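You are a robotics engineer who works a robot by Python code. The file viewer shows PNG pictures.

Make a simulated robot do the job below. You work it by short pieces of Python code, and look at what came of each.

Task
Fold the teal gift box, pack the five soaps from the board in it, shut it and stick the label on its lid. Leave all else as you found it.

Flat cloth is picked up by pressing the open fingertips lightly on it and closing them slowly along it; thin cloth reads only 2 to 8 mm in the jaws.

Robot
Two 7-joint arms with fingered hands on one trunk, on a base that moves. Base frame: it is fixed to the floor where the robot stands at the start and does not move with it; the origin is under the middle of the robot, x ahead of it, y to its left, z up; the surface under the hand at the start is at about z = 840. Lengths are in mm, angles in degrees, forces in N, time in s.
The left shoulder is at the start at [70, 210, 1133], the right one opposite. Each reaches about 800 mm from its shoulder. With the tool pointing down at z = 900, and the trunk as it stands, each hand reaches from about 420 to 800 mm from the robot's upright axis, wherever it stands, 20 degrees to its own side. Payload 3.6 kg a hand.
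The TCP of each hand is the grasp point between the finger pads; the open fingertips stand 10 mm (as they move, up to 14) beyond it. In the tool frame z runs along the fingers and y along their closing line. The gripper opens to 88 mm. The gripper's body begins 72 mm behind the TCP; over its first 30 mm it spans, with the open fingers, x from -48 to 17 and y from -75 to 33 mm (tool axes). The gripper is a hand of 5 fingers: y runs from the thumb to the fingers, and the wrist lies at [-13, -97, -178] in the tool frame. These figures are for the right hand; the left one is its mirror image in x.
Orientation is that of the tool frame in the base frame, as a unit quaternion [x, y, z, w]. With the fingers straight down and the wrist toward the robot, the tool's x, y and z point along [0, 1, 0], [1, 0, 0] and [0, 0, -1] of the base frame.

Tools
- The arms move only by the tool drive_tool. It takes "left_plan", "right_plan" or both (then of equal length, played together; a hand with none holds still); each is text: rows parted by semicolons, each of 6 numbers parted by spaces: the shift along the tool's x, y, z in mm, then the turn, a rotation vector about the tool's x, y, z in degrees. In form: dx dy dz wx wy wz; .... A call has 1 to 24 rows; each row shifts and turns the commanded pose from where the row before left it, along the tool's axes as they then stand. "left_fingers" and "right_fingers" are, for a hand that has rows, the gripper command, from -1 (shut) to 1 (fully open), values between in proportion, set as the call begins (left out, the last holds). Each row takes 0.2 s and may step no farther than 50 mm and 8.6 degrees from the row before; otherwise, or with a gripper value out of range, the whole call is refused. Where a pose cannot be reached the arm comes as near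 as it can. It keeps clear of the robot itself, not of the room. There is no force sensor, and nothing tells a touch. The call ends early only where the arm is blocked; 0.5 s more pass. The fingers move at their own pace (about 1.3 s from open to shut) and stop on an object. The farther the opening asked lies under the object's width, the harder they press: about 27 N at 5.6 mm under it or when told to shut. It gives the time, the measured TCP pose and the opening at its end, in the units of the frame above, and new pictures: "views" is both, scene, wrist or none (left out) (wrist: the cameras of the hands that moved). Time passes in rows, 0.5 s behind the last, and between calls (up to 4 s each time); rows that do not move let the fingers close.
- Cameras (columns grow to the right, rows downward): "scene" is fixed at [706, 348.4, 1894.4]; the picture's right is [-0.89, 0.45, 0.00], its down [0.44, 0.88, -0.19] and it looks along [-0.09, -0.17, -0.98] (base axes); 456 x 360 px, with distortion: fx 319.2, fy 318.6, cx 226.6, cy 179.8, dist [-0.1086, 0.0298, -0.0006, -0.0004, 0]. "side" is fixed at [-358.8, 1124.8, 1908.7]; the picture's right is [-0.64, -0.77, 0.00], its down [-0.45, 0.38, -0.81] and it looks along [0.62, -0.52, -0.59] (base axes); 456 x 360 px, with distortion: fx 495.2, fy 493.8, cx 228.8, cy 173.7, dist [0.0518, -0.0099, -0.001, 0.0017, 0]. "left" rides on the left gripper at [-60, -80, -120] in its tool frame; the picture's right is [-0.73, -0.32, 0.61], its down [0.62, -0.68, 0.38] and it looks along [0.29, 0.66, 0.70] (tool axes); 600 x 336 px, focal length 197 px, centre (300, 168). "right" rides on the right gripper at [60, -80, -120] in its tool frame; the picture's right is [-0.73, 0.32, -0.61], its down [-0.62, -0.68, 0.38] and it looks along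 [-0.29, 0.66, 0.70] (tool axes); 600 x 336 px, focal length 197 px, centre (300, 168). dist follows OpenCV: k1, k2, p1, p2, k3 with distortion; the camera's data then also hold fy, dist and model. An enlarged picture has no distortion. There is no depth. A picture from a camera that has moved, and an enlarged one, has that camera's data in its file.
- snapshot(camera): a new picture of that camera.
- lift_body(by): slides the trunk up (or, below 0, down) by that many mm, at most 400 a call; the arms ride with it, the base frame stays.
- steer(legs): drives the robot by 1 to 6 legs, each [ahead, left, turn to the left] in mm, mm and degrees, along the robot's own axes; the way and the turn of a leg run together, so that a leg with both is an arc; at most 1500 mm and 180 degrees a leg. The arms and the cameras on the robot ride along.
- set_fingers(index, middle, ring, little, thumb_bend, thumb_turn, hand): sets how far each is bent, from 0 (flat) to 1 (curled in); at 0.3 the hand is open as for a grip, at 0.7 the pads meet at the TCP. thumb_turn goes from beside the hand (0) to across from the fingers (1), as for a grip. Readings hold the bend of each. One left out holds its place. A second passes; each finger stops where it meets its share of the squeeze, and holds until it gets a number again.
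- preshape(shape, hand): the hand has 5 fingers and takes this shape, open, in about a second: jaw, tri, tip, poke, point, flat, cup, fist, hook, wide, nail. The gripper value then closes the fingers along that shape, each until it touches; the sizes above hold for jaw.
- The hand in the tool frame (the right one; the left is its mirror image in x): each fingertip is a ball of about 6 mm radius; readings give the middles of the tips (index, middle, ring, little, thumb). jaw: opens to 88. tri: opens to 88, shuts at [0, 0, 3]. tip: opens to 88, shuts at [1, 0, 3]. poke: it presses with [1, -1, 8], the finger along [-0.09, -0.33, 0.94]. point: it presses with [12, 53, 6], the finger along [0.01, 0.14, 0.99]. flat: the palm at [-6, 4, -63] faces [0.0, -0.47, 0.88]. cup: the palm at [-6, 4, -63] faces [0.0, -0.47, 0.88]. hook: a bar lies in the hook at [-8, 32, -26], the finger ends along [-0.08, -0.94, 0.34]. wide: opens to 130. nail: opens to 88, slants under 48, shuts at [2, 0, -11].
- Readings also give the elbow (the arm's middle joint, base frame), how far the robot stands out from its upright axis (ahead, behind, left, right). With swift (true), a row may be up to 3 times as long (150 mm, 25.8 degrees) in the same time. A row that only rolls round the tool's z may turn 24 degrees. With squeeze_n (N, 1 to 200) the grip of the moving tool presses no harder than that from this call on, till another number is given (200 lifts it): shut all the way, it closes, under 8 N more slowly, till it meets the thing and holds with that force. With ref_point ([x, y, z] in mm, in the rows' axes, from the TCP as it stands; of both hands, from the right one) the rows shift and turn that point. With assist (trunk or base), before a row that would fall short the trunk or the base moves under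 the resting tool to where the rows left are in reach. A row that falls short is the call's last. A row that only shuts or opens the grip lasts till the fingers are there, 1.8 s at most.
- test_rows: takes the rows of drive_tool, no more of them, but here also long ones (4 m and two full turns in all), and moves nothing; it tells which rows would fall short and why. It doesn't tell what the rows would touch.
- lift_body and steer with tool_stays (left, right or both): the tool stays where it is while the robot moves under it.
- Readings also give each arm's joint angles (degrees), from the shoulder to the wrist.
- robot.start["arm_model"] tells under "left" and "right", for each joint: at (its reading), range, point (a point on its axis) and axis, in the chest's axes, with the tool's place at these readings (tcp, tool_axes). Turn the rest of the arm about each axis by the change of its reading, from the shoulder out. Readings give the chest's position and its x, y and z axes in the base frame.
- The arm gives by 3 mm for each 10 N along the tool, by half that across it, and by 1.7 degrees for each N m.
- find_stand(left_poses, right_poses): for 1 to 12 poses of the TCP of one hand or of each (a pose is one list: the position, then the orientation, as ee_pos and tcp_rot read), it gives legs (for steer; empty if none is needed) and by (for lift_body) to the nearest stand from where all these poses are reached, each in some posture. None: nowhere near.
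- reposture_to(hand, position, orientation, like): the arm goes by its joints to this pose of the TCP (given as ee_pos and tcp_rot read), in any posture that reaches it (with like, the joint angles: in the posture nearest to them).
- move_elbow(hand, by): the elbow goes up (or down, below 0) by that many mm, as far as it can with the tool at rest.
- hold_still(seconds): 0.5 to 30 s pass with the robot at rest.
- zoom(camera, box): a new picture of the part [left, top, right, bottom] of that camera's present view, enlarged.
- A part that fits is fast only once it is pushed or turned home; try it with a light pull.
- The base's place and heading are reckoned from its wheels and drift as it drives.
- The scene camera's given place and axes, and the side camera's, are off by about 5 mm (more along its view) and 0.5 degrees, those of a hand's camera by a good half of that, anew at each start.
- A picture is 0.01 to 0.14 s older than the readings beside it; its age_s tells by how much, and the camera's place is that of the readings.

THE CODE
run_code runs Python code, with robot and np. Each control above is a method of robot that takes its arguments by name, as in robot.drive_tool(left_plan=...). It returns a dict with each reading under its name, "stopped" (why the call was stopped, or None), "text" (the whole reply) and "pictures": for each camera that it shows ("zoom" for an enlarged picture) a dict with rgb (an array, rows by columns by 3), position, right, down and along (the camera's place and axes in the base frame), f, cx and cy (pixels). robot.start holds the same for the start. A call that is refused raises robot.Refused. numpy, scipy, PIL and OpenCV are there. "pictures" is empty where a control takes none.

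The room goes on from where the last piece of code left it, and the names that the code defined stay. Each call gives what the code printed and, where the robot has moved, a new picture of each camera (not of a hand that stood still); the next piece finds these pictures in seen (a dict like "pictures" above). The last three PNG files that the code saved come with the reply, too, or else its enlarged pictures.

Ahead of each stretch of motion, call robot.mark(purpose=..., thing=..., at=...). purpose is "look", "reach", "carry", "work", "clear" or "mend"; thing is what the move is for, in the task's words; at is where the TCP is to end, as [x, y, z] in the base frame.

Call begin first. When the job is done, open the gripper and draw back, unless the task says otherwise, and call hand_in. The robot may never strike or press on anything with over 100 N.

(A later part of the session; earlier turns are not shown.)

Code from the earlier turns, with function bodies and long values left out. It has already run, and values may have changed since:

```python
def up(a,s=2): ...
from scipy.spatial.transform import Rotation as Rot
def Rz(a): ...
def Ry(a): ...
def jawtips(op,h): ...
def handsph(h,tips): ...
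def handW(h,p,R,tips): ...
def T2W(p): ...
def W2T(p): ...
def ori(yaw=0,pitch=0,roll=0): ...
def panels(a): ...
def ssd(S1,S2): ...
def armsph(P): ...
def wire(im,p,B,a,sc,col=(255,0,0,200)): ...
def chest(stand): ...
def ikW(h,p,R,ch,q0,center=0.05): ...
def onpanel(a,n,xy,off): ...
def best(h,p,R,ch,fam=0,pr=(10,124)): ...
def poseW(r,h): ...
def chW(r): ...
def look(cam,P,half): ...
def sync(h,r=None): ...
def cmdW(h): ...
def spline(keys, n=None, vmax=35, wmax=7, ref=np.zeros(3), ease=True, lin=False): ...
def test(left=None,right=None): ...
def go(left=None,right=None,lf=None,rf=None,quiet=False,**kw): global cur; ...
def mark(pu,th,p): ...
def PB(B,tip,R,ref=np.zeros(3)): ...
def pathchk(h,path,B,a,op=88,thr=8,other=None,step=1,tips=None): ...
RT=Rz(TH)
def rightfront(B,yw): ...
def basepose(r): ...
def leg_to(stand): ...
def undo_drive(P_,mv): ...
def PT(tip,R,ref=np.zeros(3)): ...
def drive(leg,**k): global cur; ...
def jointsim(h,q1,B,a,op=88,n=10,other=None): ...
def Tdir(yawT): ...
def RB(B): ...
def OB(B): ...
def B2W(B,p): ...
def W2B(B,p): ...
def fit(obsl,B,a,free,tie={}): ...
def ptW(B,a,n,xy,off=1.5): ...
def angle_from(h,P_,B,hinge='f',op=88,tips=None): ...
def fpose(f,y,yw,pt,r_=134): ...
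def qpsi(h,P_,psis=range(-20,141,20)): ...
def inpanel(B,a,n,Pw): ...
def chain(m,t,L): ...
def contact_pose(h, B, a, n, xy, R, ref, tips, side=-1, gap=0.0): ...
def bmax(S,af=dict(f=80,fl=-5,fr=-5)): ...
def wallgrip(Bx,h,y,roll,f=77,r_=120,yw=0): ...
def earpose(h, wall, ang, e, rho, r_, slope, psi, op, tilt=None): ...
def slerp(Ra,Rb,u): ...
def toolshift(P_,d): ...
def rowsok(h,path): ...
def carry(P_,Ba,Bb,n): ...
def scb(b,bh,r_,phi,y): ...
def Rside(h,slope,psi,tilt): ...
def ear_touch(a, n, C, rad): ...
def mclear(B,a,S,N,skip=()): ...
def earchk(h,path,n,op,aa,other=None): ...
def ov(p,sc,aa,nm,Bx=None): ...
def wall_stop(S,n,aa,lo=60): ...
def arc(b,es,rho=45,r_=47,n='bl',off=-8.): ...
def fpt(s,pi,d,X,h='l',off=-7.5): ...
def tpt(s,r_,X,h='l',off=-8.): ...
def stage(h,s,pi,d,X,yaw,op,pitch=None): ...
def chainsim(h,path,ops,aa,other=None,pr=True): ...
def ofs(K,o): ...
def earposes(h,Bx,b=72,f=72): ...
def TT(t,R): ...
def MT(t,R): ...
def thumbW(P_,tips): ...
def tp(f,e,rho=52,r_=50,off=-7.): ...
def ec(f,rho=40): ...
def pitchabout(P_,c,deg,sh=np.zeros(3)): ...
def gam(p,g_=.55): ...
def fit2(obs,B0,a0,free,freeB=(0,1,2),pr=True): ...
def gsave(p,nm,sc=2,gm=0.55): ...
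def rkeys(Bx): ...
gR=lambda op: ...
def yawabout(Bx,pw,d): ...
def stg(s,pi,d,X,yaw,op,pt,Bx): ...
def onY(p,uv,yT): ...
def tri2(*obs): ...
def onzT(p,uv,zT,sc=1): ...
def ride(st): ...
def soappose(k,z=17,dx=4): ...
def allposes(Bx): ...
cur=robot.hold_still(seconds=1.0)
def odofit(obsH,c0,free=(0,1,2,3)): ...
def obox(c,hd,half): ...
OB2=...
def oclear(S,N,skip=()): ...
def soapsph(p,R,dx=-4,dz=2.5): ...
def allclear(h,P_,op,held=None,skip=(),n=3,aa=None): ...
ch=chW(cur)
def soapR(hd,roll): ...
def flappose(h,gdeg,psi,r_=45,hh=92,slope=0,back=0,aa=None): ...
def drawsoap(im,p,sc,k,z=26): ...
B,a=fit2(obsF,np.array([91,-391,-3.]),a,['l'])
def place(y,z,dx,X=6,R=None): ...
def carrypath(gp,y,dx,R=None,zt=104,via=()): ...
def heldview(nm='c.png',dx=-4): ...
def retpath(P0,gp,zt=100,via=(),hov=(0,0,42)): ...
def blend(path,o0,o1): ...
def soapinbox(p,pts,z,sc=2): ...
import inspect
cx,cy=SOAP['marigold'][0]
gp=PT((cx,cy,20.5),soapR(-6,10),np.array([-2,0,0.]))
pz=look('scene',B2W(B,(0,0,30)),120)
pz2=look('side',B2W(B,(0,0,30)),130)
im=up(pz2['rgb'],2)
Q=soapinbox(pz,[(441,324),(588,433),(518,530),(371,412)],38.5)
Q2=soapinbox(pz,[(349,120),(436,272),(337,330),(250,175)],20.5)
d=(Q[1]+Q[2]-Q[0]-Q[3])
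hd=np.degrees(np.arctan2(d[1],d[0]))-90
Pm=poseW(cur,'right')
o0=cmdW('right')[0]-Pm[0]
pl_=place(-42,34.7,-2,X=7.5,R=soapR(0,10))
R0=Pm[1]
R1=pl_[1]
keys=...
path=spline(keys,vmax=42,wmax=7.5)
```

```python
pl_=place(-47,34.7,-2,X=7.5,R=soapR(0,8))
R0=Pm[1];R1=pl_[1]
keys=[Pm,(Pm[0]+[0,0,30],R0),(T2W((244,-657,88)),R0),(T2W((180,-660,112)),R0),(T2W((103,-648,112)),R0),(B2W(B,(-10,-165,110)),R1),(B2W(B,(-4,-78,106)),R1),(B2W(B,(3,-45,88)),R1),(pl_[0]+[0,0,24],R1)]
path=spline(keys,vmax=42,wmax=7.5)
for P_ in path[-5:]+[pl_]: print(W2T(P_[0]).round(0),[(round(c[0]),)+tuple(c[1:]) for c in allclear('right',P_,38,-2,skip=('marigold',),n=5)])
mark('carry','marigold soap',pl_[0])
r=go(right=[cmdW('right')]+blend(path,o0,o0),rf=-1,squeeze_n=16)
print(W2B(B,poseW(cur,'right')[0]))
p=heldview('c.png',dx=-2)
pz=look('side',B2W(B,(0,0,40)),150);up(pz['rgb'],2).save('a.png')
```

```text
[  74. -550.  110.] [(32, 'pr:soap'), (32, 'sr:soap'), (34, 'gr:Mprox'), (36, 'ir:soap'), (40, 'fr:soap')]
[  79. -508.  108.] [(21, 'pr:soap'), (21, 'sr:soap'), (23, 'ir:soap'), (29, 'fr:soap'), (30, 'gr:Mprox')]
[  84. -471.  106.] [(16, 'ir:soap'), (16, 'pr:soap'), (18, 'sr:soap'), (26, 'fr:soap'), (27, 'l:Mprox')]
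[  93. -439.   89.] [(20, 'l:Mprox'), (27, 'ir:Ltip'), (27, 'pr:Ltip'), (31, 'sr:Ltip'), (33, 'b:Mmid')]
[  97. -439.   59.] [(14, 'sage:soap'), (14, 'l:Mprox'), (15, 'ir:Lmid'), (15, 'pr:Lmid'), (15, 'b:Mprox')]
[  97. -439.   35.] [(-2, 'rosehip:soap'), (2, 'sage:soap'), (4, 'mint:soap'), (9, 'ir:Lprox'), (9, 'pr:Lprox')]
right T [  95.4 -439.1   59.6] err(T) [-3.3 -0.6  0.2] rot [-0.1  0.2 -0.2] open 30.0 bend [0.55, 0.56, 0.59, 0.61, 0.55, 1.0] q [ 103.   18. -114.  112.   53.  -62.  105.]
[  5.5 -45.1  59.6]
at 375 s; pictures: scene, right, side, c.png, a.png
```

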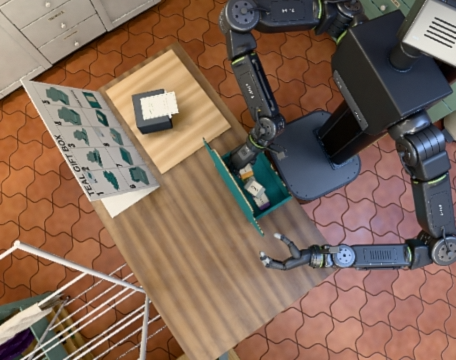

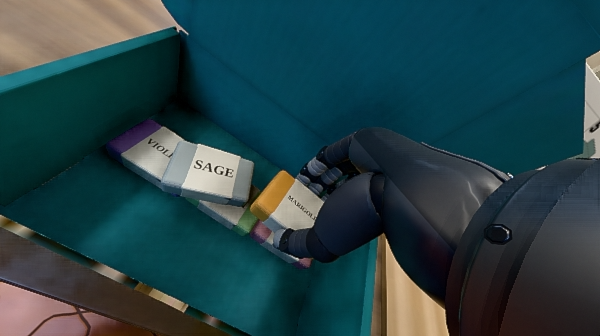

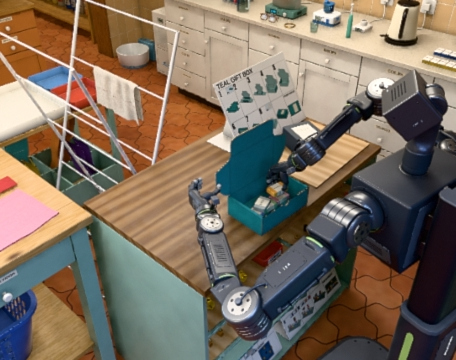

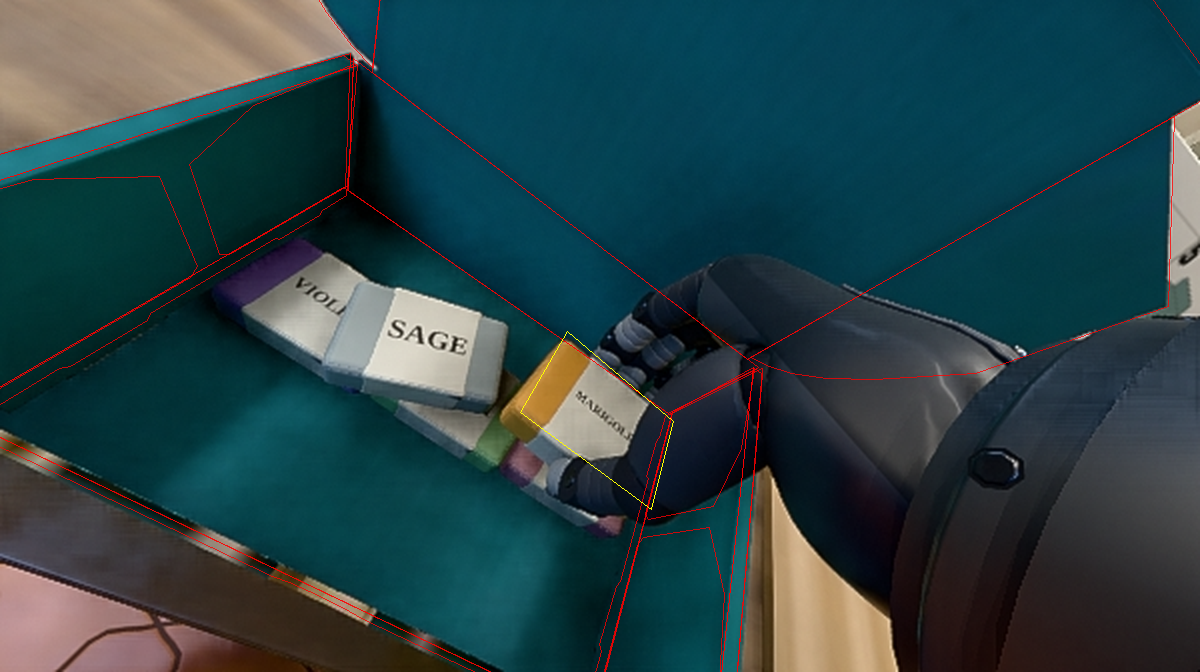

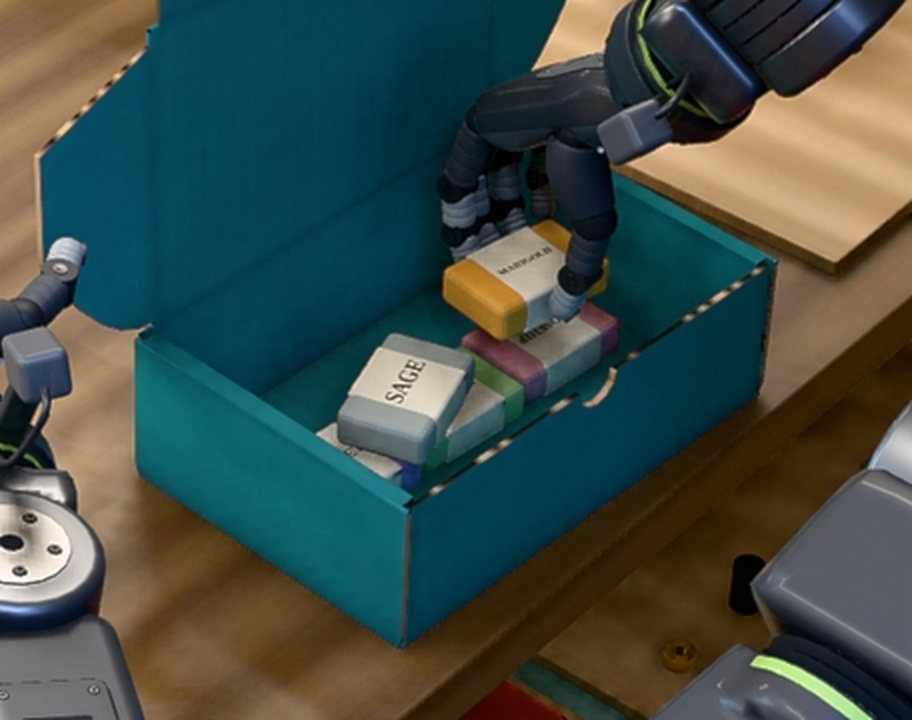

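```python
for u,v in (((506,412),(510,313)),((566,337),(442,272))):
    t_=tri2((p,2,u),(pz,2,v));print(t_)
for u,v in (((510,318),(391,333)),((502,388),(476,355))):
    t_=tri2((p,2,u),(pz,2,v));print(t_)
```

```text
(array([528.1, 196.7, 907.3]), [0.2, 0.2])
(array([571.5, 194.5, 902.4]), [0.5, 0.5])
(array([577.7, 217.9, 878.7]), [1.6, 1.6])
(array([546. , 200.6, 878.3]), [3.3, 3.3])
at 375 s; pictures: none, as the robot has not moved
```

```python
for w in ([528.1,196.7,907.3],[571.5,194.5,902.4],[577.7,217.9,878.7],[546,200.6,878.3]): print(W2B(B,np.array(w)).round(1))
# second try with better matches
for u,v in (((520,408),(515,312)),((566,340),(445,272)),((531,443),(513,340))):
    t_=tri2((p,2,u),(pz,2,v));print(W2B(B,t_[0]).round(1),t_[1])
im=up(p['rgb'],4).crop((880,560,1480,1060)).resize((1200,1000));im.save('a.png')
pz3=look('scene',B2W(B,(0,-20,50)),90);up(pz3['rgb'],2).save('b.png')
```

```text
[-14.9 -13.8  66.8]
[ 28.1 -19.5  61.9]
[36.2  3.4 38.2]
[  3.2 -11.3  37.8]
[-12.2 -17.8  64.9] [2.1, 2.1]
[ 26.8 -20.   62.2] [0.3, 0.3]
[ -4.3 -32.1  35.4] [1.2, 1.2]
at 375 s; pictures: a.png, b.png
```

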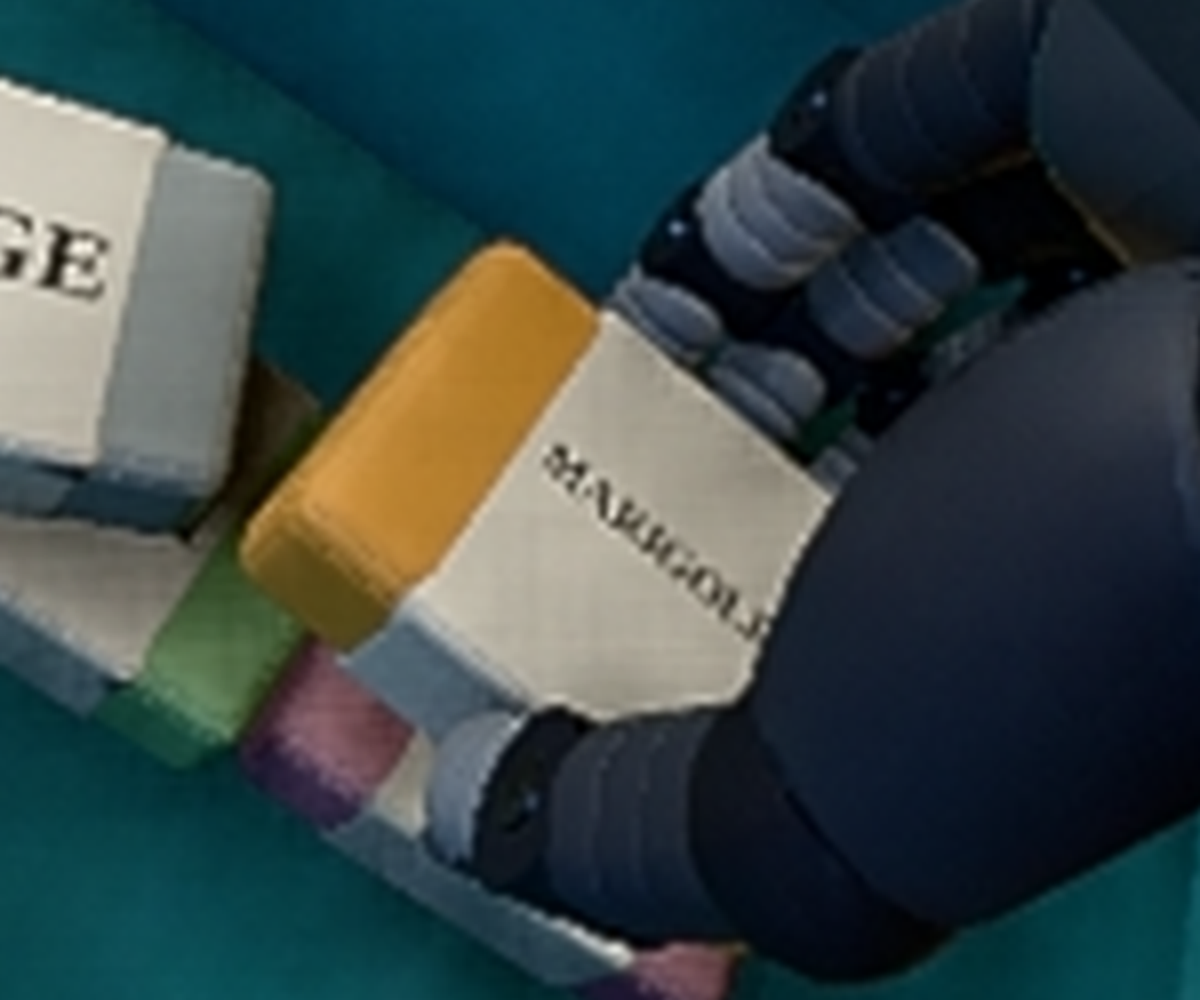

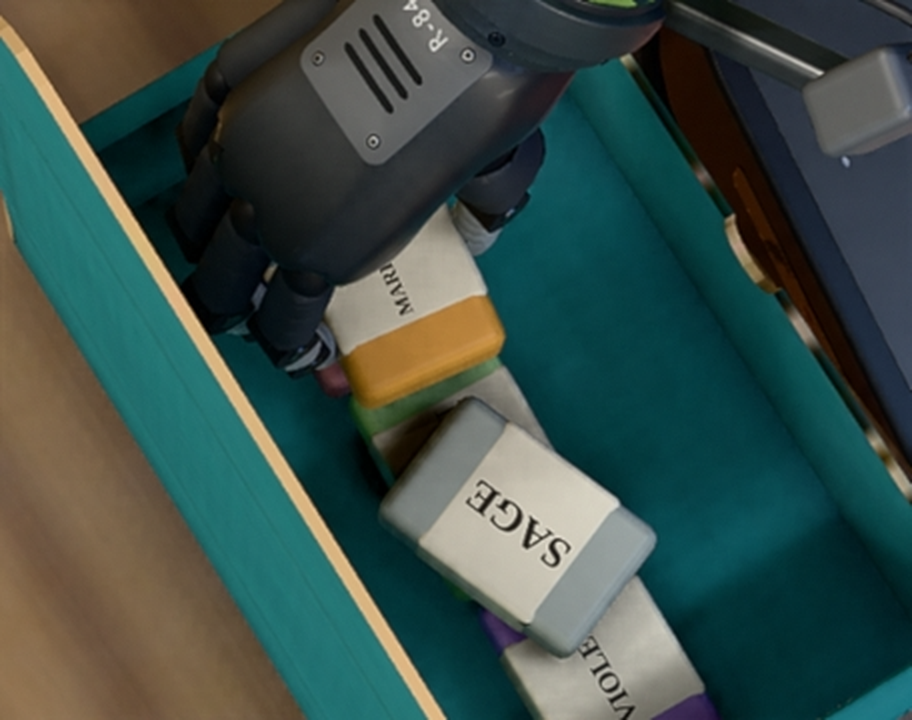

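```python
for u,v in (((505,338),(519,311)),((366,394),(447,270)),((488,293),(528,296)),((342,356),(467,257))):
    t_=tri2((pz3,2,u),(pz,2,v));print(W2B(B,t_[0]).round(1),t_[1])
for u,v in (((488,293),(547,426)),((342,356),(590,358))):
    t_=tri2((pz3,2,u),(p,2,v));print(W2B(B,t_[0]).round(1),t_[1])
print(soapinbox(pz3,[(468,394),(375,513)],38.5))
print(W2B(B,poseW(cur,'right')[0]),[W2B(B,np.array(t_)).round(0) for t_ in cur['right_fingertips']])
```

```text
[-13.4 -17.6  64.1] [2.7, 2.7]
[ 25.8 -21.1  63. ] [0.5, 0.5]
[-13.4 -26.9  67.6] [0.0, 0.0]
[ 25.6 -32.7  63.7] [0.0, 0.0]
[-12.9 -26.8  70.4] [0.3, 0.3]
[ 25.6 -32.3  63.6] [0.4, 0.4]
[[ -0.5 -11.5  38.5]
 [ 36.    2.4  38.5]]
[  5.5 -45.1  59.6] [array([-550., -145., -837.]), array([-564., -146., -836.]), array([-578., -146., -840.]), array([-590., -147., -850.]), array([-559., -194., -837.])]
at 375 s; pictures: none, as the robot has not moved
```

```python
c0=cmdW('right')
d=B2W(B,(0.5,-1.5,0))-B2W(B,(0,0,0))
path=[(c0[0]+d+[0,0,-17],c0[1]),(c0[0]+d+[0,0,-25.5],c0[1])]
r=go(right=path)
print(W2B(B,poseW(cur,'right')[0]))
pz=look('side',B2W(B,(0,0,40)),150);up(pz['rgb'],2).save('a.png')
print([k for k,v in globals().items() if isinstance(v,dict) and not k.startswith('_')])
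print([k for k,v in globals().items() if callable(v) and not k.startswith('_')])
```

```text
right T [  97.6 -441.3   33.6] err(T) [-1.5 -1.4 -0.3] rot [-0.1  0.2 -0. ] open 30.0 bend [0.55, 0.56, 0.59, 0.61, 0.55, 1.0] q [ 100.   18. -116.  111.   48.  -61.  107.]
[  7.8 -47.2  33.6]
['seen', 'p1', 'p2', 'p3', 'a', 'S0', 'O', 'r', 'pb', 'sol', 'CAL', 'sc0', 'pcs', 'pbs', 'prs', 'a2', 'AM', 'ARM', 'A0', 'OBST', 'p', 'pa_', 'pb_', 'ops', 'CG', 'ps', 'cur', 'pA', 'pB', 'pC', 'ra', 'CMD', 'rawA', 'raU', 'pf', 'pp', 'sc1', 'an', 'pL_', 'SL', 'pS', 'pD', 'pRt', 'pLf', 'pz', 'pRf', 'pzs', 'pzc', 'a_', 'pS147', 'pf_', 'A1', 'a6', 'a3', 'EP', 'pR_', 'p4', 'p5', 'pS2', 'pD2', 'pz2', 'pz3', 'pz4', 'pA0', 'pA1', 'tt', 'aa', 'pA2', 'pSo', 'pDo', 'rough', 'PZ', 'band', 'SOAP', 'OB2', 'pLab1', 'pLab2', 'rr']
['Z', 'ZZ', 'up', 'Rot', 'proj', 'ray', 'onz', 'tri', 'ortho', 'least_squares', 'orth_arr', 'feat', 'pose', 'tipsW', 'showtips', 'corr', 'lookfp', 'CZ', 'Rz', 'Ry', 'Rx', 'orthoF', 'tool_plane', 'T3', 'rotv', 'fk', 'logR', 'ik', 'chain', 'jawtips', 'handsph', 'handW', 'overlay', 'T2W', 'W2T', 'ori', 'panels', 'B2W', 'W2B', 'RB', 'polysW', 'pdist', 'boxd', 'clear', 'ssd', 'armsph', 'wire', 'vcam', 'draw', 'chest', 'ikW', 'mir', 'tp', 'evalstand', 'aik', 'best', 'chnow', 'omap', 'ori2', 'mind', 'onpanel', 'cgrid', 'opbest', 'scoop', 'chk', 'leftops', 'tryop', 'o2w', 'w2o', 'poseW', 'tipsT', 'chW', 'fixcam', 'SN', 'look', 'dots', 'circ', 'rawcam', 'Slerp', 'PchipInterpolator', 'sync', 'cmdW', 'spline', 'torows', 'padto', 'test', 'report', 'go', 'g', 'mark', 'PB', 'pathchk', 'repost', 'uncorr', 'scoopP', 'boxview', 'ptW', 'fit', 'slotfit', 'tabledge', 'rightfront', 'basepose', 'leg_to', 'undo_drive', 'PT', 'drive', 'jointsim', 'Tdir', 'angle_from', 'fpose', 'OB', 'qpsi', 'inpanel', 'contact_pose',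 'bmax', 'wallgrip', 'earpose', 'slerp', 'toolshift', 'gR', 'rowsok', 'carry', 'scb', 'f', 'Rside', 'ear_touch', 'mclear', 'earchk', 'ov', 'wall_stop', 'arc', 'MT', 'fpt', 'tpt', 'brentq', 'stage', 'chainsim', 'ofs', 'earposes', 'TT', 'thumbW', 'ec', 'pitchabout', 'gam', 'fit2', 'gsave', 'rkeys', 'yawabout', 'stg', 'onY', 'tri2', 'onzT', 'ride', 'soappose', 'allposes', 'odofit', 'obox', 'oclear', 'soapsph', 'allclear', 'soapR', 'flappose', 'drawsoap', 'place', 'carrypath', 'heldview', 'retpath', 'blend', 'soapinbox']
at 376 s; pictures: scene, right, side, a.png
```

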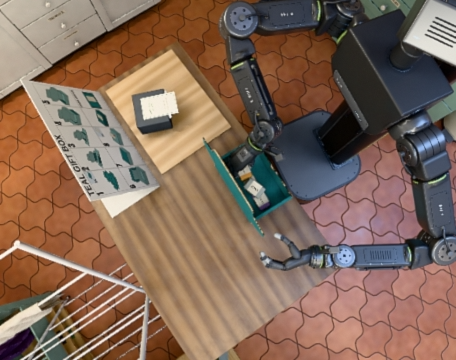

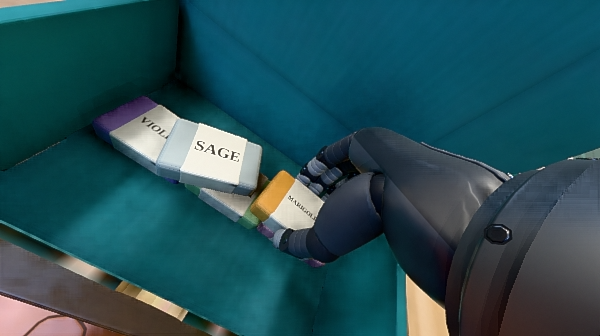

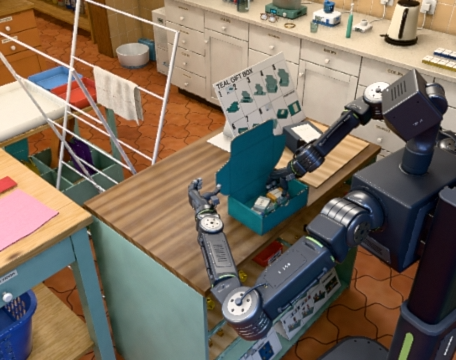

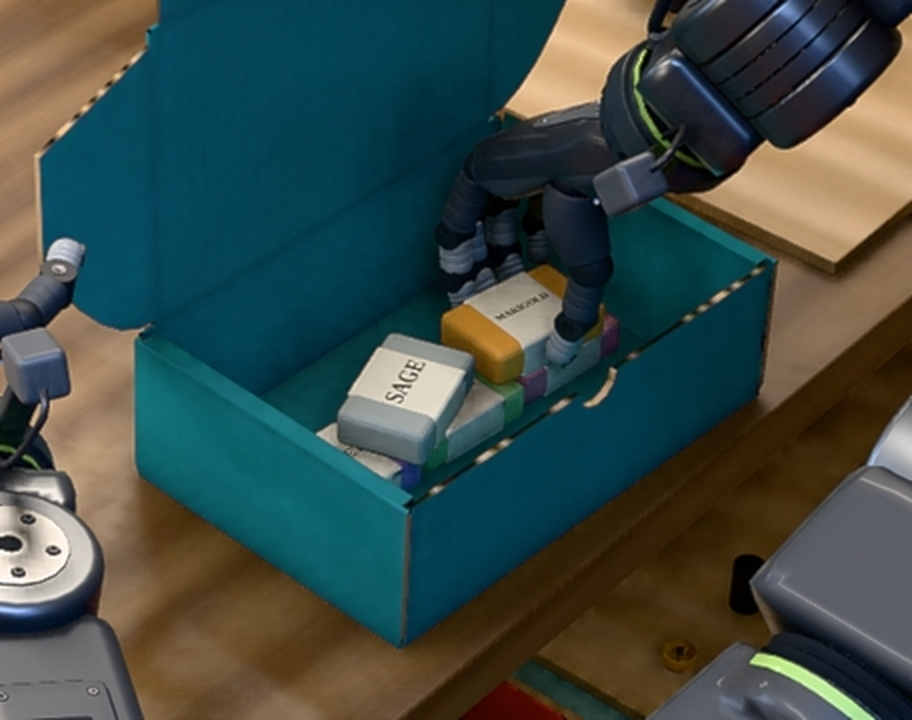

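```python
mark('clear','marigold soap',poseW(cur,'right')[0]+[0,0,60])
r=go(right=[cmdW('right')],rf=gR(56))
pz=look('side',B2W(B,(0,0,40)),150);up(pz['rgb'],2).save('a.png')
Pn=panels(a);print(type(Pn))
for k in ('l','gl','t'):
    print(k,Pn[k])
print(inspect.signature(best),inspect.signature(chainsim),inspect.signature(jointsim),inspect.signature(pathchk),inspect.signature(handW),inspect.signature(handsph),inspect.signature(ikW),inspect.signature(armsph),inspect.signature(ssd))
print(best('right',*cmdW('right'),ch))
```

```text
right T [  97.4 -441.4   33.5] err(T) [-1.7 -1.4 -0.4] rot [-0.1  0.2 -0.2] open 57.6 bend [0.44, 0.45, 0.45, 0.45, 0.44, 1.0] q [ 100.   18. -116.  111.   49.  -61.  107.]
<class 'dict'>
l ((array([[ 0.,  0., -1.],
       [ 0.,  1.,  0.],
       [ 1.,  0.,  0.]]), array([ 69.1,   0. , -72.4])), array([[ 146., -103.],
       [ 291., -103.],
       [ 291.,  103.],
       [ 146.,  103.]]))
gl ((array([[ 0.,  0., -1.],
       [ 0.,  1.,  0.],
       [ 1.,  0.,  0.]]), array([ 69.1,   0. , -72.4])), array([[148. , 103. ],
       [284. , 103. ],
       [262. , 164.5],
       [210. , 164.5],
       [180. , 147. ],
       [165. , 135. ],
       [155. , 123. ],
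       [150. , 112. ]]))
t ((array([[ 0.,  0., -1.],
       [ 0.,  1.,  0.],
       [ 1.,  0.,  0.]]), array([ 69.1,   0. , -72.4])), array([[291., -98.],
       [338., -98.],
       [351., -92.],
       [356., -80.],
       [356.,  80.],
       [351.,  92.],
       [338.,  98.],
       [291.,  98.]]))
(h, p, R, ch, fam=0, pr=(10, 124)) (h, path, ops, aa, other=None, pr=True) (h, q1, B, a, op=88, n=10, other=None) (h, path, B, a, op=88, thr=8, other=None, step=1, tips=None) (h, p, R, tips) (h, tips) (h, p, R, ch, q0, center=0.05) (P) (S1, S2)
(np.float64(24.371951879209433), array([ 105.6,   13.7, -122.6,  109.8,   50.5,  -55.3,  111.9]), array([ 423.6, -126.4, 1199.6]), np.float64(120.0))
at 378 s; pictures: scene, right, side, a.png
```

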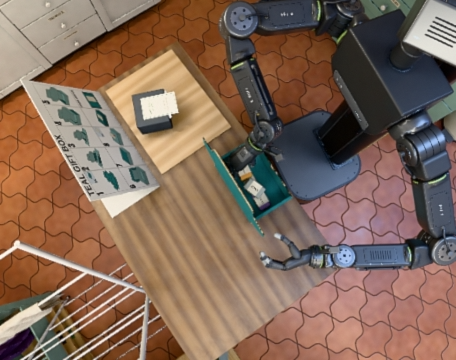

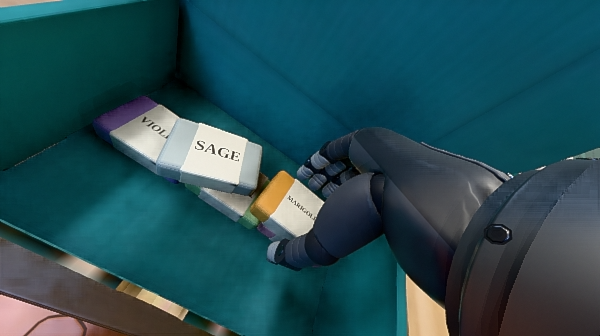

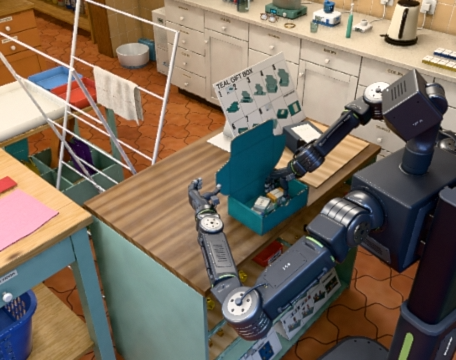

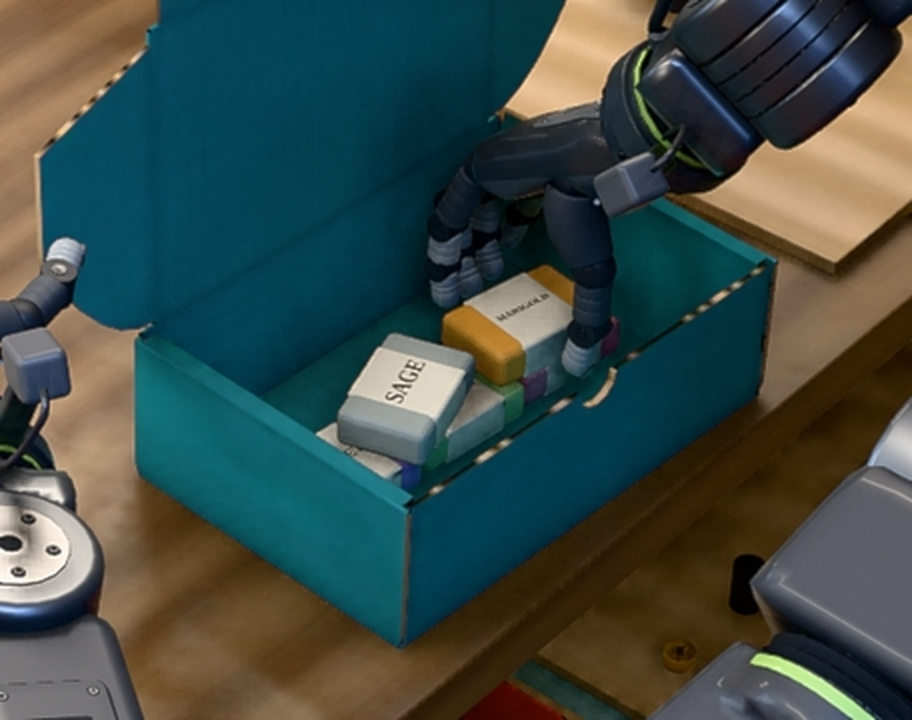

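```python
OB2['marigold']=(W2T(B2W(B,(7,-48,30))),Rz(B[2]),np.array([19.5,31.5,9.5]))
ch=chW(cur) if callable(chW) else ch
def fl(h,gd,l,psi,slope,tilt=0,r_=44,hh=100,back=0):
    k=h[0];sg=1 if k=='l' else -1;aa=dict(a);aa['g'+k]=gd;aa['l']=l
    pt=onpanel(aa,'g'+k,(146+hh,sg*(103+r_)),0)
    return PB(B,pt,Rside(h,slope,psi,tilt),np.array([0,0,3.+back]))
print(W2B(B,fl('left',95,40,45,0)[0]))
for h in ('left','right'):
    for slope in (0,10,20,30):
        row=[]
        for gd,l,psi,tilt in ((0,-2,15,0),(45,-2,35,0),(95,-2,40,0),(95,-2,50,0),(95,-2,60,0),(95,40,40,0),(95,40,50,0),(95,40,40,-15),(95,40,30,0)):
            P_=fl(h,gd,l,psi,slope,tilt);row.append(round(best(h,*P_,ch)[0]))
        print(h,slope,row)
```

```text
[-26.  101.3 121.9]
left 0 [29, 10, 5, 4, 4, 2, 1, 12, 5]
left 10 [26, 7, 2, 1, 1, -2, -3, 6, 1]
left 20 [25, 5, 1, -1, -2, -6, -6, 0, -3]
left 30 [23, 5, 1, 0, -9, -7, -8, -4, -5]
right 0 [36, 19, 16, 16, 18, 12, 12, 15, 13]
right 10 [34, 16, 14, 14, 10, 8, 8, 15, 9]
right 20 [32, 15, 11, 4, -2, 5, 6, 10, 7]
right 30 [31, 16, 8, 3, -7, 3, -3, 7, 6]
at 378 s; pictures: none, as the robot has not moved
```

```python
print(robot.start['arm_model']['left'].keys() if isinstance(robot.start['arm_model']['left'],dict) else '')
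AMl=robot.start['arm_model']['left']
print([j['range'] for j in (AMl['joints'] if 'joints' in AMl else AMl)] if True else '')
for gd,l,psi,tilt in ((0,-2,15,0),(45,-2,35,0),(95,-2,45,0),(95,40,45,0)):
    P_=fl('left',gd,l,psi,0,tilt);b_=best('left',*P_,ch);print(round(b_[0]),b_[1].round(0),W2T(b_[2]).round(0),b_[3])
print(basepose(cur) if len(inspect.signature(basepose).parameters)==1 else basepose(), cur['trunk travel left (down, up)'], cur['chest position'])
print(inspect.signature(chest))
```

```text
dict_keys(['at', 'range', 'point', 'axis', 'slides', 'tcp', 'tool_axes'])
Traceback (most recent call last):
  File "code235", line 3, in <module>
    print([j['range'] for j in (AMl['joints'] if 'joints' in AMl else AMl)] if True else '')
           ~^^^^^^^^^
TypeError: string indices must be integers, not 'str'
at 378 s; pictures: none, as the robot has not moved
```

```python
print(AMl['range'],robot.start['arm_model']['right']['range'])
for gd,l,psi,tilt in ((0,-2,15,0),(45,-2,35,0),(95,-2,45,0),(95,40,45,0)):
    P_=fl('left',gd,l,psi,0,tilt);b_=best('left',*P_,ch);print(round(b_[0]),b_[1].round(0),W2T(b_[2]).round(0),b_[3])
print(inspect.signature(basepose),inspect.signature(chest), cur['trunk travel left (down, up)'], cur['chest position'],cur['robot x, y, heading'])
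print(ch)
```

```text
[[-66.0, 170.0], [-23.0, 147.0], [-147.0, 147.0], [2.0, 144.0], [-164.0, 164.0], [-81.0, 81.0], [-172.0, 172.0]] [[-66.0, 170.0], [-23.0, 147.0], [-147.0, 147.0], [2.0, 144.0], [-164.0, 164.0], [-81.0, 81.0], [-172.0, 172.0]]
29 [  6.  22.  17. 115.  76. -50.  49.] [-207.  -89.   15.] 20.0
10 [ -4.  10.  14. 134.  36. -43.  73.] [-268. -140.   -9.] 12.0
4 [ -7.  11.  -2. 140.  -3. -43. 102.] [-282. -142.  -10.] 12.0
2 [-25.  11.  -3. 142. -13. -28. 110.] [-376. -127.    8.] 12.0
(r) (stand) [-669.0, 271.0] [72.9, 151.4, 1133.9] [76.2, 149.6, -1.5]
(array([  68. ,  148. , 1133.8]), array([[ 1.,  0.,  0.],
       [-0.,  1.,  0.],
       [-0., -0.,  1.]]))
at 378 s; pictures: none, as the robot has not moved
```

```python
print(basepose(cur))
def chv(dx=0,dy=0,dz=0,dh=0):
    return (ch[0]+RT@np.array([dx,dy,dz],float),Rz(dh)@ch[1])
def tk(l,t,p,r_=50,Y=20,off=0,yaw=0,ref=(0,0,3.)):
    aa=dict(a,l=l,t=t);pt=onpanel(aa,'t',(291+r_,Y),off)
    return PB(B,pt,ori(yaw,p,0),np.array(ref,float))
def m_(h,P_,c): 
    try: return round(best(h,*P_,c)[0])
    except Exception as e: return -99
for nm,c in (('now',chv()),('z+60',chv(dz=60)),('z+120',chv(dz=120)),('z-60',chv(dz=-60)),('z-150',chv(dz=-150)),('x-60',chv(-60)),('x-100',chv(-100)),('x-60,h+7',chv(-60,0,0,7)),('x-100,h+7',chv(-100,0,0,7)),('x-140,h+7',chv(-140,0,0,7))):
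    L=[m_('left',fl('left',*v),c) for v in ((0,-2,15,0),(95,-2,50,0),(95,40,45,0),(95,40,45,0,-15))]
    R_=[m_('right',fl('right',*v),c) for v in ((0,-2,15,0),(95,-2,50,0),(95,40,45,0),(95,40,45,0,-15))]
    T_=[m_('right',tk(*v),c) for v in ((40,0,50),(40,65,80),(50,106,65),(72,104,60))]
    La=[m_('right',P_,c) for P_ in (PT((160,-751,82),ori(-22,80)),PB(B,(-45,0,90),ori(0,70)))]
    print(nm,L,R_,T_,La)
```

```text
(array([ 71.2, 146.2,  -0.1]), np.float64(-1.9882641308177567))
now [29, 4, 2, 7] [36, 16, 12, 7] [-4, 22, 16, 14] [43, 23]
z+60 [35, 11, 12, 23] [42, 23, 21, 9] [2, 20, 17, 15] [38, 22]
z+120 [44, 21, 13, 35] [51, 23, 8, 30] [7, 16, 17, 15] [28, 19]
z-60 [25, -2, -7, 2] [32, 12, 5, 12] [-11, 19, 14, 11] [38, 22]
z-150 [23, -4, -14, -9] [30, 3, -1, 3] [-18, 13, 8, 5] [28, 15]
x-60 [43, 15, 11, 20] [51, 29, 22, 10] [2, 23, 21, 22] [42, 26]
x-100 [53, 23, 18, 27] [56, 33, 30, 11] [6, 23, 21, 22] [41, 25]
x-60,h+7 [48, 20, 15, 24] [44, 23, 17, 9] [-1, 25, 21, 19] [44, 28]
x-100,h+7 [56, 29, 23, 32] [55, 31, 25, 10] [4, 24, 23, 24] [43, 27]
x-140,h+7 [52, 38, 31, 32] [56, 35, 33, 13] [9, 25, 24, 23] [41, 27]
at 378 s; pictures: none, as the robot has not moved
```

```python
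for nm,c in (('z+110',chv(dz=110)),('z+160',chv(dz=160)),('x-80,z+80',chv(-80,0,80))):
  print(nm)
  for v in ((40,0,50),(40,0,60),(40,0,65),(35,0,60),(40,30,70),(40,65,80),(40,65,90),(50,106,70),(72,104,60),(72,104,75)):
    out=[]
    for Y in (40,0,-30):
        b_=best('right',*tk(*v,Y=Y),c);out.append((round(b_[0]),b_[1].round(0).astype(int).tolist(),int(b_[3])))
    print(v,out)
```

```text
z+110
(40, 0, 50) [(6, [14, -4, -68, 119, -61, -75, 50], 12), (8, [11, 1, -64, 125, -58, -73, 48], 12), (10, [9, 5, -60, 130, -55, -71, 46], 12)]
(40, 0, 60) [(13, [12, -1, -69, 115, -73, -68, 60], 12), (16, [9, 4, -65, 122, -71, -65, 59], 12), (17, [7, 9, -62, 127, -69, -62, 58], 12)]
(40, 0, 65) [(16, [11, 0, -70, 113, -80, -65, 66], 12), (19, [8, 6, -66, 120, -78, -62, 65], 12), (20, [6, 10, -62, 124, -76, -59, 64], 12)]
(35, 0, 60) [(14, [13, -3, -67, 115, -71, -67, 58], 12), (17, [10, 3, -63, 122, -68, -64, 56], 12), (18, [8, 7, -59, 126, -66, -61, 55], 12)]
(40, 30, 70) [(16, [9, 2, -73, 109, -90, -65, 76], 12), (19, [7, 9, -69, 116, -89, -62, 76], 12), (23, [4, 13, -65, 120, -89, -58, 77], 12)]
(40, 65, 80) [(15, [8, 3, -72, 98, -108, -66, 94], 12), (18, [5, 9, -68, 104, -108, -63, 96], 12), (22, [2, 13, -64, 108, -109, -59, 98], 12)]
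(40, 65, 90) [(12, [8, 2, -71, 90, -121, -69, 106], 12), (15, [5, 8, -67, 96, -123, -66, 108], 12), (18, [3, 12, -63, 100, -124, -63, 111], 12)]
(50, 106, 70) [(15, [8, 3, -72, 94, -98, -66, 93], 12), (19, [5, 9, -68, 101, -99, -62, 94], 12), (22, [2, 13, -64, 105, -100, -59, 96], 12)]
(72, 104, 60) [(13, [8, 4, -74, 92, -89, -68, 92], 12), (17, [5, 10, -70, 99, -90, -64, 92], 12), (20, [2, 14, -67, 103, -90, -61, 93], 12)]
(72, 104, 75) [(9, [8, 1, -74, 79, -109, -72, 109], 12), (12, [5, 8, -70, 86, -111, -69, 110], 12), (15, [2, 12, -66, 90, -113, -66, 112], 12)]
z+160
(40, 0, 50) [(9, [11, -1, -69, 113, -65, -72, 60], 12), (12, [9, 5, -65, 120, -62, -69, 58], 12), (15, [6, 9, -61, 124, -61, -66, 57], 12)]
(40, 0, 60) [(15, [10, 1, -70, 109, -78, -66, 70], 12), (18, [7, 7, -66, 116, -77, -63, 70], 12), (22, [4, 11, -63, 120, -76, -59, 69], 12)]
(40, 0, 65) [(16, [9, 2, -71, 106, -85, -65, 76], 12), (20, [7, 8, -67, 113, -84, -61, 76], 12), (24, [4, 12, -63, 117, -84, -57, 76], 12)]
(35, 0, 60) [(16, [11, 0, -68, 109, -76, -65, 68], 12), (20, [8, 6, -64, 115, -74, -61, 67], 12), (23, [5, 10, -60, 120, -73, -58, 67], 12)]
(40, 30, 70) [(15, [8, 4, -73, 101, -95, -66, 86], 12), (18, [5, 10, -69, 108, -95, -63, 87], 12), (22, [3, 14, -65, 112, -96, -59, 88], 12)]
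(40, 65, 80) [(11, [8, 2, -73, 87, -112, -70, 104], 12), (14, [5, 9, -69, 94, -113, -67, 106], 12), (17, [2, 13, -65, 98, -115, -64, 108], 12)]
(40, 65, 90) [(6, [8, 0, -71, 78, -125, -75, 115], 12), (9, [5, 6, -67, 84, -126, -72, 117], 12), (12, [3, 10, -63, 89, -128, -69, 119], 12)]
(50, 106, 70) [(13, [8, 2, -73, 83, -103, -68, 104], 12), (16, [5, 8, -69, 90, -104, -65, 105], 12), (19, [2, 12, -65, 94, -106, -62, 106], 12)]
(72, 104, 60) [(12, [7, 2, -75, 81, -94, -69, 103], 12), (16, [5, 8, -71, 87, -95, -65, 103], 12), (19, [2, 12, -67, 92, -96, -62, 104], 12)]
(72, 104, 75) [(4, [8, -3, -75, 64, -113, -77, 120], 12), (8, [6, 4, -71, 72, -115, -73, 120], 12), (11, [3, 8, -67, 77, -117, -70, 122], 12)]
x-80,z+80
(40, 0, 50) [(12, [21, -11, -56, 109, -52, -69, 46], 12), (14, [19, -7, -53, 115, -48, -67, 42], 12), (15, [18, -3, -49, 120, -45, -66, 40], 12)]
(40, 0, 60) [(16, [21, -7, -60, 106, -63, -63, 57], 16), (21, [19, -2, -57, 113, -60, -60, 55], 16), (23, [17, 2, -53, 117, -57, -58, 53], 16)]
(40, 0, 65) [(18, [23, -5, -63, 105, -69, -62, 65], 20), (22, [18, -1, -57, 111, -67, -57, 61], 16), (26, [16, 3, -54, 116, -65, -54, 59], 16)]
(35, 0, 60) [(16, [26, -7, -60, 105, -60, -65, 58], 20), (20, [21, -3, -55, 112, -58, -60, 53], 16), (23, [19, 0, -51, 116, -55, -57, 51], 16)]
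(40, 30, 70) [(20, [20, -2, -66, 102, -79, -61, 74], 20), (25, [15, 2, -60, 109, -79, -55, 72], 16), (29, [12, 6, -56, 113, -78, -52, 72], 16)]
(40, 65, 80) [(20, [16, -3, -64, 91, -102, -58, 95], 16), (26, [13, 3, -60, 98, -102, -54, 95], 16), (30, [10, 7, -57, 102, -102, -51, 96], 16)]
(40, 65, 90) [(19, [16, -4, -63, 83, -118, -62, 109], 16), (23, [11, 0, -56, 90, -123, -55, 112], 12), (27, [9, 4, -53, 94, -124, -52, 114], 12)]
(50, 106, 70) [(20, [15, -3, -64, 88, -93, -58, 92], 16), (26, [13, 3, -60, 95, -92, -54, 92], 16), (30, [10, 7, -57, 99, -92, -51, 92], 16)]
(72, 104, 60) [(21, [14, -2, -66, 87, -83, -60, 89], 16), (25, [9, 2, -59, 94, -85, -53, 88], 12), (29, [6, 6, -55, 98, -85, -49, 87], 12)]
(72, 104, 75) [(18, [12, -5, -63, 74, -110, -61, 110], 12), (24, [9, 1, -59, 81, -112, -57, 111], 12), (27, [7, 4, -56, 86, -113, -54, 113], 12)]
at 378 s; pictures: none, as the robot has not moved
```

```python
c110=chv(dz=110)
a40=dict(a,l=38,gl=90,gr=90);a70=dict(a,l=70,gl=90,gr=90,t=100)
S_,N_=handW('left',*fl('left',95,40,45,0),jawtips(30,'left'));print(list(N_));print(S_.shape)
Rend=fl('left',95,40,45,0,-15)[1]
def backstop(R,op,Yc,zc=58,h='left'):
    P_=PB(B,(0,0,0),R);S,N=handW(h,*P_,jawtips(op,h));N=list(N)
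    Q=np.array([W2B(B,s[:3]) for s in S]);ids=[i for i,n in enumerate(N) if n.endswith('tip')]
    # tip that is nearest the wall among those within the wall's width
    best_=None
    for i in ids:
        d=np.array([75.5+S[i,3],Yc,zc])-Q[i]
        P2=PB(B,d,R);S2=S.copy();S2[:,:3]+=P2[0]-P_[0]
        oth=[j for j in range(len(N)) if not N[j].endswith('tip')]
        tipc=min(mclear(B,a40,S2[ids],[N[j] for j in ids]))[0]
        if tipc<-0.8: continue
        cl=min(min(mclear(B,aa,S2[oth],[N[j] for j in oth])) for aa in (a40,a70))
        if best_ is None or cl[0]>best_[0][0]: best_=(cl,N[i],P2)
    return best_
res=[]
import itertools,time
t0=time.time()
for yaw,pitch,roll in itertools.product((-30,-45,-60,-75,-90,-105),(-10,10,30,50),(-60,-40,-20,0,20,40,60)):
    R=ori(yaw,pitch,0)@Ry(roll)
    for op,Yc in ((20,30),(70,30),(70,60)):
        b_=backstop(R,op,Yc)
        if b_ is None or b_[0][0]<4: continue
        m=m_('left',b_[2],c110)
        ang=np.degrees(np.linalg.norm(Rot.from_matrix(Rend.T@b_[2][1]).as_rotvec()))
        res.append((m,yaw,pitch,roll,op,Yc,b_[0],b_[1],round(ang)))
print(time.time()-t0,len(res))
for r_ in sorted(res,key=lambda x:-x[0])[:30]: print(r_)
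```

```text
['Iprox', 'Iprox', 'Iprox', 'Iprox', 'Imid', 'Imid', 'Imid', 'Itip', 'Itip', 'palm', 'palm', 'palm', 'palm', 'palm', 'palm', 'Mprox', 'Mprox', 'Mprox', 'Mprox', 'Mmid', 'Mmid', 'Mmid', 'Mtip', 'Mtip', 'palm', 'palm', 'palm', 'palm', 'palm', 'palm', 'Rprox', 'Rprox', 'Rprox', 'Rprox', 'Rmid', 'Rmid', 'Rmid', 'Rtip', 'Rtip', 'palm', 'palm', 'palm', 'palm', 'palm', 'palm', 'Lprox', 'Lprox', 'Lprox', 'Lprox', 'Lmid', 'Lmid', 'Lmid', 'Ltip', 'Ltip', 'palm', 'palm', 'palm', 'palm', 'palm', 'palm', 'Tbase', 'Tbase', 'Tbase', 'Tbase', 'Tbase', 'Tmid', 'Tmid', 'Tmid', 'Ttip', 'Ttip', 'ring', 'ring', 'ring', 'ring', 'ring', 'ring', 'ring', 'ring', 'flange', 'wrist', 'cam', 'cam', 'cam', 'cam']
(84, 4)
48.97164034843445 117
(48, -30, 10, -40, 70, 30, (4.7, 'b:Tmid'), 'Ttip', 85)
(45, -30, 10, -40, 70, 60, (4.7, 'b:Tmid'), 'Ttip', 85)
(44, -30, -10, -20, 70, 30, (6.5, 'b:Tmid'), 'Ttip', 107)
(43, -30, -10, -20, 70, 60, (6.5, 'b:Tmid'), 'Ttip', 107)
(41, -30, -10, -40, 20, 30, (4.6, 'b:Tmid'), 'Ttip', 96)
(40, -45, -10, -20, 70, 30, (6.5, 'b:Tmid'), 'Ttip', 116)
(39, -30, -10, -40, 70, 30, (8.7, 'b:Tmid'), 'Ttip', 96)
(39, -45, -10, -20, 70, 60, (6.5, 'b:Tmid'), 'Ttip', 116)
(37, -30, -10, -40, 70, 60, (8.7, 'b:Tmid'), 'Ttip', 96)
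(32, -60, -10, -20, 70, 30, (5.9, 'b:Tmid'), 'Ttip', 126)
(31, -45, 10, -40, 70, 30, (6.5, 'b:Tmid'), 'Ttip', 96)
(31, -60, -10, -20, 70, 60, (5.9, 'b:Tmid'), 'Ttip', 126)
(30, -45, 10, -40, 70, 60, (6.5, 'b:Tmid'), 'Ttip', 96)
(29, -30, -10, -60, 20, 30, (6.0, 'b:Tmid'), 'Ttip', 87)
(28, -30, 10, -60, 70, 30, (7.3, 'b:Tmid'), 'Ttip', 78)
(27, -45, -10, -40, 20, 30, (6.5, 'b:Tmid'), 'Ttip', 107)
(26, -30, -10, -60, 70, 30, (10.1, 'b:Tmid'), 'Ttip', 87)
(25, -30, 10, -60, 70, 60, (7.3, 'b:Tmid'), 'Ttip', 78)
(25, -45, -10, -40, 70, 30, (9.8, 'b:Tmid'), 'Ttip', 107)
(24, -45, -10, -40, 70, 60, (9.8, 'b:Tmid'), 'Ttip', 107)
(23, -30, -10, -60, 70, 60, (10.1, 'b:Tmid'), 'Ttip', 87)
(23, -30, 30, -60, 70, 30, (4.4, 'b:Tmid'), 'Ttip', 73)
(23, -75, -10, -20, 70, 30, (4.9, 'b:Tmid'), 'Ttip', 136)
(22, -75, -10, -20, 70, 60, (4.9, 'b:Tmid'), 'Ttip', 136)
(20, -30, 30, -60, 70, 60, (4.4, 'b:Tmid'), 'Ttip', 73)
(16, -60, 10, -40, 20, 30, (5.5, 'b:Tmid'), 'Ttip', 108)
(15, -60, 10, -40, 70, 30, (7.8, 'b:Tmid'), 'Ttip', 108)
(13, -60, 10, -40, 70, 60, (7.8, 'b:Tmid'), 'Ttip', 108)
(12, -60, -10, -40, 20, 30, (7.8, 'b:Tmid'), 'Ttip', 118)
(11, -60, 30, -40, 70, 30, (5.4, 'b:Tmid'), 'Ttip', 99)
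at 378 s; pictures: none, as the robot has not moved
```

```python
Pm=poseW(cur,'right')
for dz in (0,20,40,60,80,110): print(dz,[(round(c[0]),)+tuple(c[1:]) for c in allclear('right',(Pm[0]+[0,0,dz],Pm[1]),57,None,n=4)])
Pl=poseW(cur,'left');print(W2B(B,Pl[0]),best('left',*Pl,c110)[:2])
S_,N_=handsph('right',jawtips(3,'right'))
for s,n in zip(S_,N_):
    if n[0] in 'TI' or n in('Ltip','Rtip','Mtip','cam','wrist','flange'): print(n,s.round(0),end='; ')
```

```text
0 [(6, 'marigold:Ttip'), (6, 'ir:Lprox'), (6, 'pr:Lprox'), (9, 'b:Mprox')]
20 [(9, 'l:Mprox'), (9, 'b:Mprox'), (11, 'ir:Lmid'), (11, 'pr:Lmid')]
40 [(10, 'l:Mprox'), (16, 'b:Mmid'), (17, 'ir:Ltip'), (17, 'pr:Ltip')]
60 [(10, 'l:Mprox'), (25, 'gr:Lprox'), (26, 'b:Mmid'), (29, 'ir:Ltip')]
80 [(11, 'l:Mprox'), (26, 'gr:Lprox'), (40, 'b:Mtip'), (45, 'ir:Rtip')]
110 [(12, 'l:Mprox'), (27, 'gr:Lprox'), (37, 't:Mprox'), (66, 'b:Mtip')]
[ 76.9 191.1 166. ] (np.float64(43.377535459317755), array([ -4.8,  25.1,  13.5, 100.6, 100.8, -35.6,  18. ]))
Iprox [  8.  22. -64.   8.]; Iprox [  7.  22. -50.   8.]; Iprox [  7.  23. -36.   8.]; Iprox [  6.  23. -22.   8.]; Imid [  6.  23. -22.   8.]; Imid [  6.  19. -13.   7.]; Imid [ 5. 15. -4.  6.]; Itip [ 5. 11. -0.  6.]; Itip [5. 7. 3. 6.]; Mtip [-9. 13.  0.  6.]; Mtip [-9.  8.  3.  6.]; Rtip [-23.  13.  -3.   6.]; Rtip [-23.   8.   0.   6.]; Ltip [-36.  12. -14.   6.]; Ltip [-36.   9. -10.   6.]; Tbase [  6. -24. -80.  13.]; Tbase [  5. -22. -70.  12.]; Tbase [  4. -19. -59.  12.]; Tbase [  4. -17. -49.  11.]; Tbase [  3. -14. -39.  10.]; Tmid [  3. -14. -39.   9.]; Tmid [  2. -13. -26.   8.]; Tmid [  1. -12. -14.   8.]; Ttip [  1. -10.  -5.   8.]; Ttip [ 0. -8.  3.  7.]; flange [ -13.  -64. -134.   36.]; wrist [ -13.  -97. -178.   56.]; cam [  20.  -62. -122.    8.]; cam [  41.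  -74. -124.    8.]; cam [  62.  -86. -127.    8.]; cam [  63.  -87. -128.   19.];
at 378 s; pictures: none, as the robot has not moved
```

```python
mark('clear','marigold soap',Pm[0]+[0,0,110])
r=robot.lift_body(by=110,tool_stays='left')
print(r['text'][:400]);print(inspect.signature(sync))
cur=r;sync(r) if len(inspect.signature(sync).parameters)>=1 else sync()
ch=chW(cur)
for h in ('left','right'): print(h,W2B(B,poseW(cur,h)[0]),W2B(B,cmdW(h)[0]),np.round(cur[h+'_joint angles']))
print(ch[0])
pz=look('scene',B2W(B,(20,0,100)),260);ov(pz,2,a,'a.png')
pz2=look('side',B2W(B,(20,0,120)),230);ov(pz2,2,a,'b.png')
```

```text
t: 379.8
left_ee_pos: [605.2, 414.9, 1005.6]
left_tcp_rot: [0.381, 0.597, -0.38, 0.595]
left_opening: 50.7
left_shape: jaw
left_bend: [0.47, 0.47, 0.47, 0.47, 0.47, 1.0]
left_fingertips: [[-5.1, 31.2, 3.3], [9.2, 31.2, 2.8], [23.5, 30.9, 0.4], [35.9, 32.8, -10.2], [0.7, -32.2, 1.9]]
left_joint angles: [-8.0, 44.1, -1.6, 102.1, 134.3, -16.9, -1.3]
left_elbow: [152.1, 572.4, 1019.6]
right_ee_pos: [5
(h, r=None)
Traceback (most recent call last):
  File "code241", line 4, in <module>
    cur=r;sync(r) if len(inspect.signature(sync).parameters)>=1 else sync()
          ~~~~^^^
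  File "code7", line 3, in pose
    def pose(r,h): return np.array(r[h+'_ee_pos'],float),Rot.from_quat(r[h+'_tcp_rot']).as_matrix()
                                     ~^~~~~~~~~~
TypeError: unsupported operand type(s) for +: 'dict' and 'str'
at 380 s; pictures: scene, right, side
```

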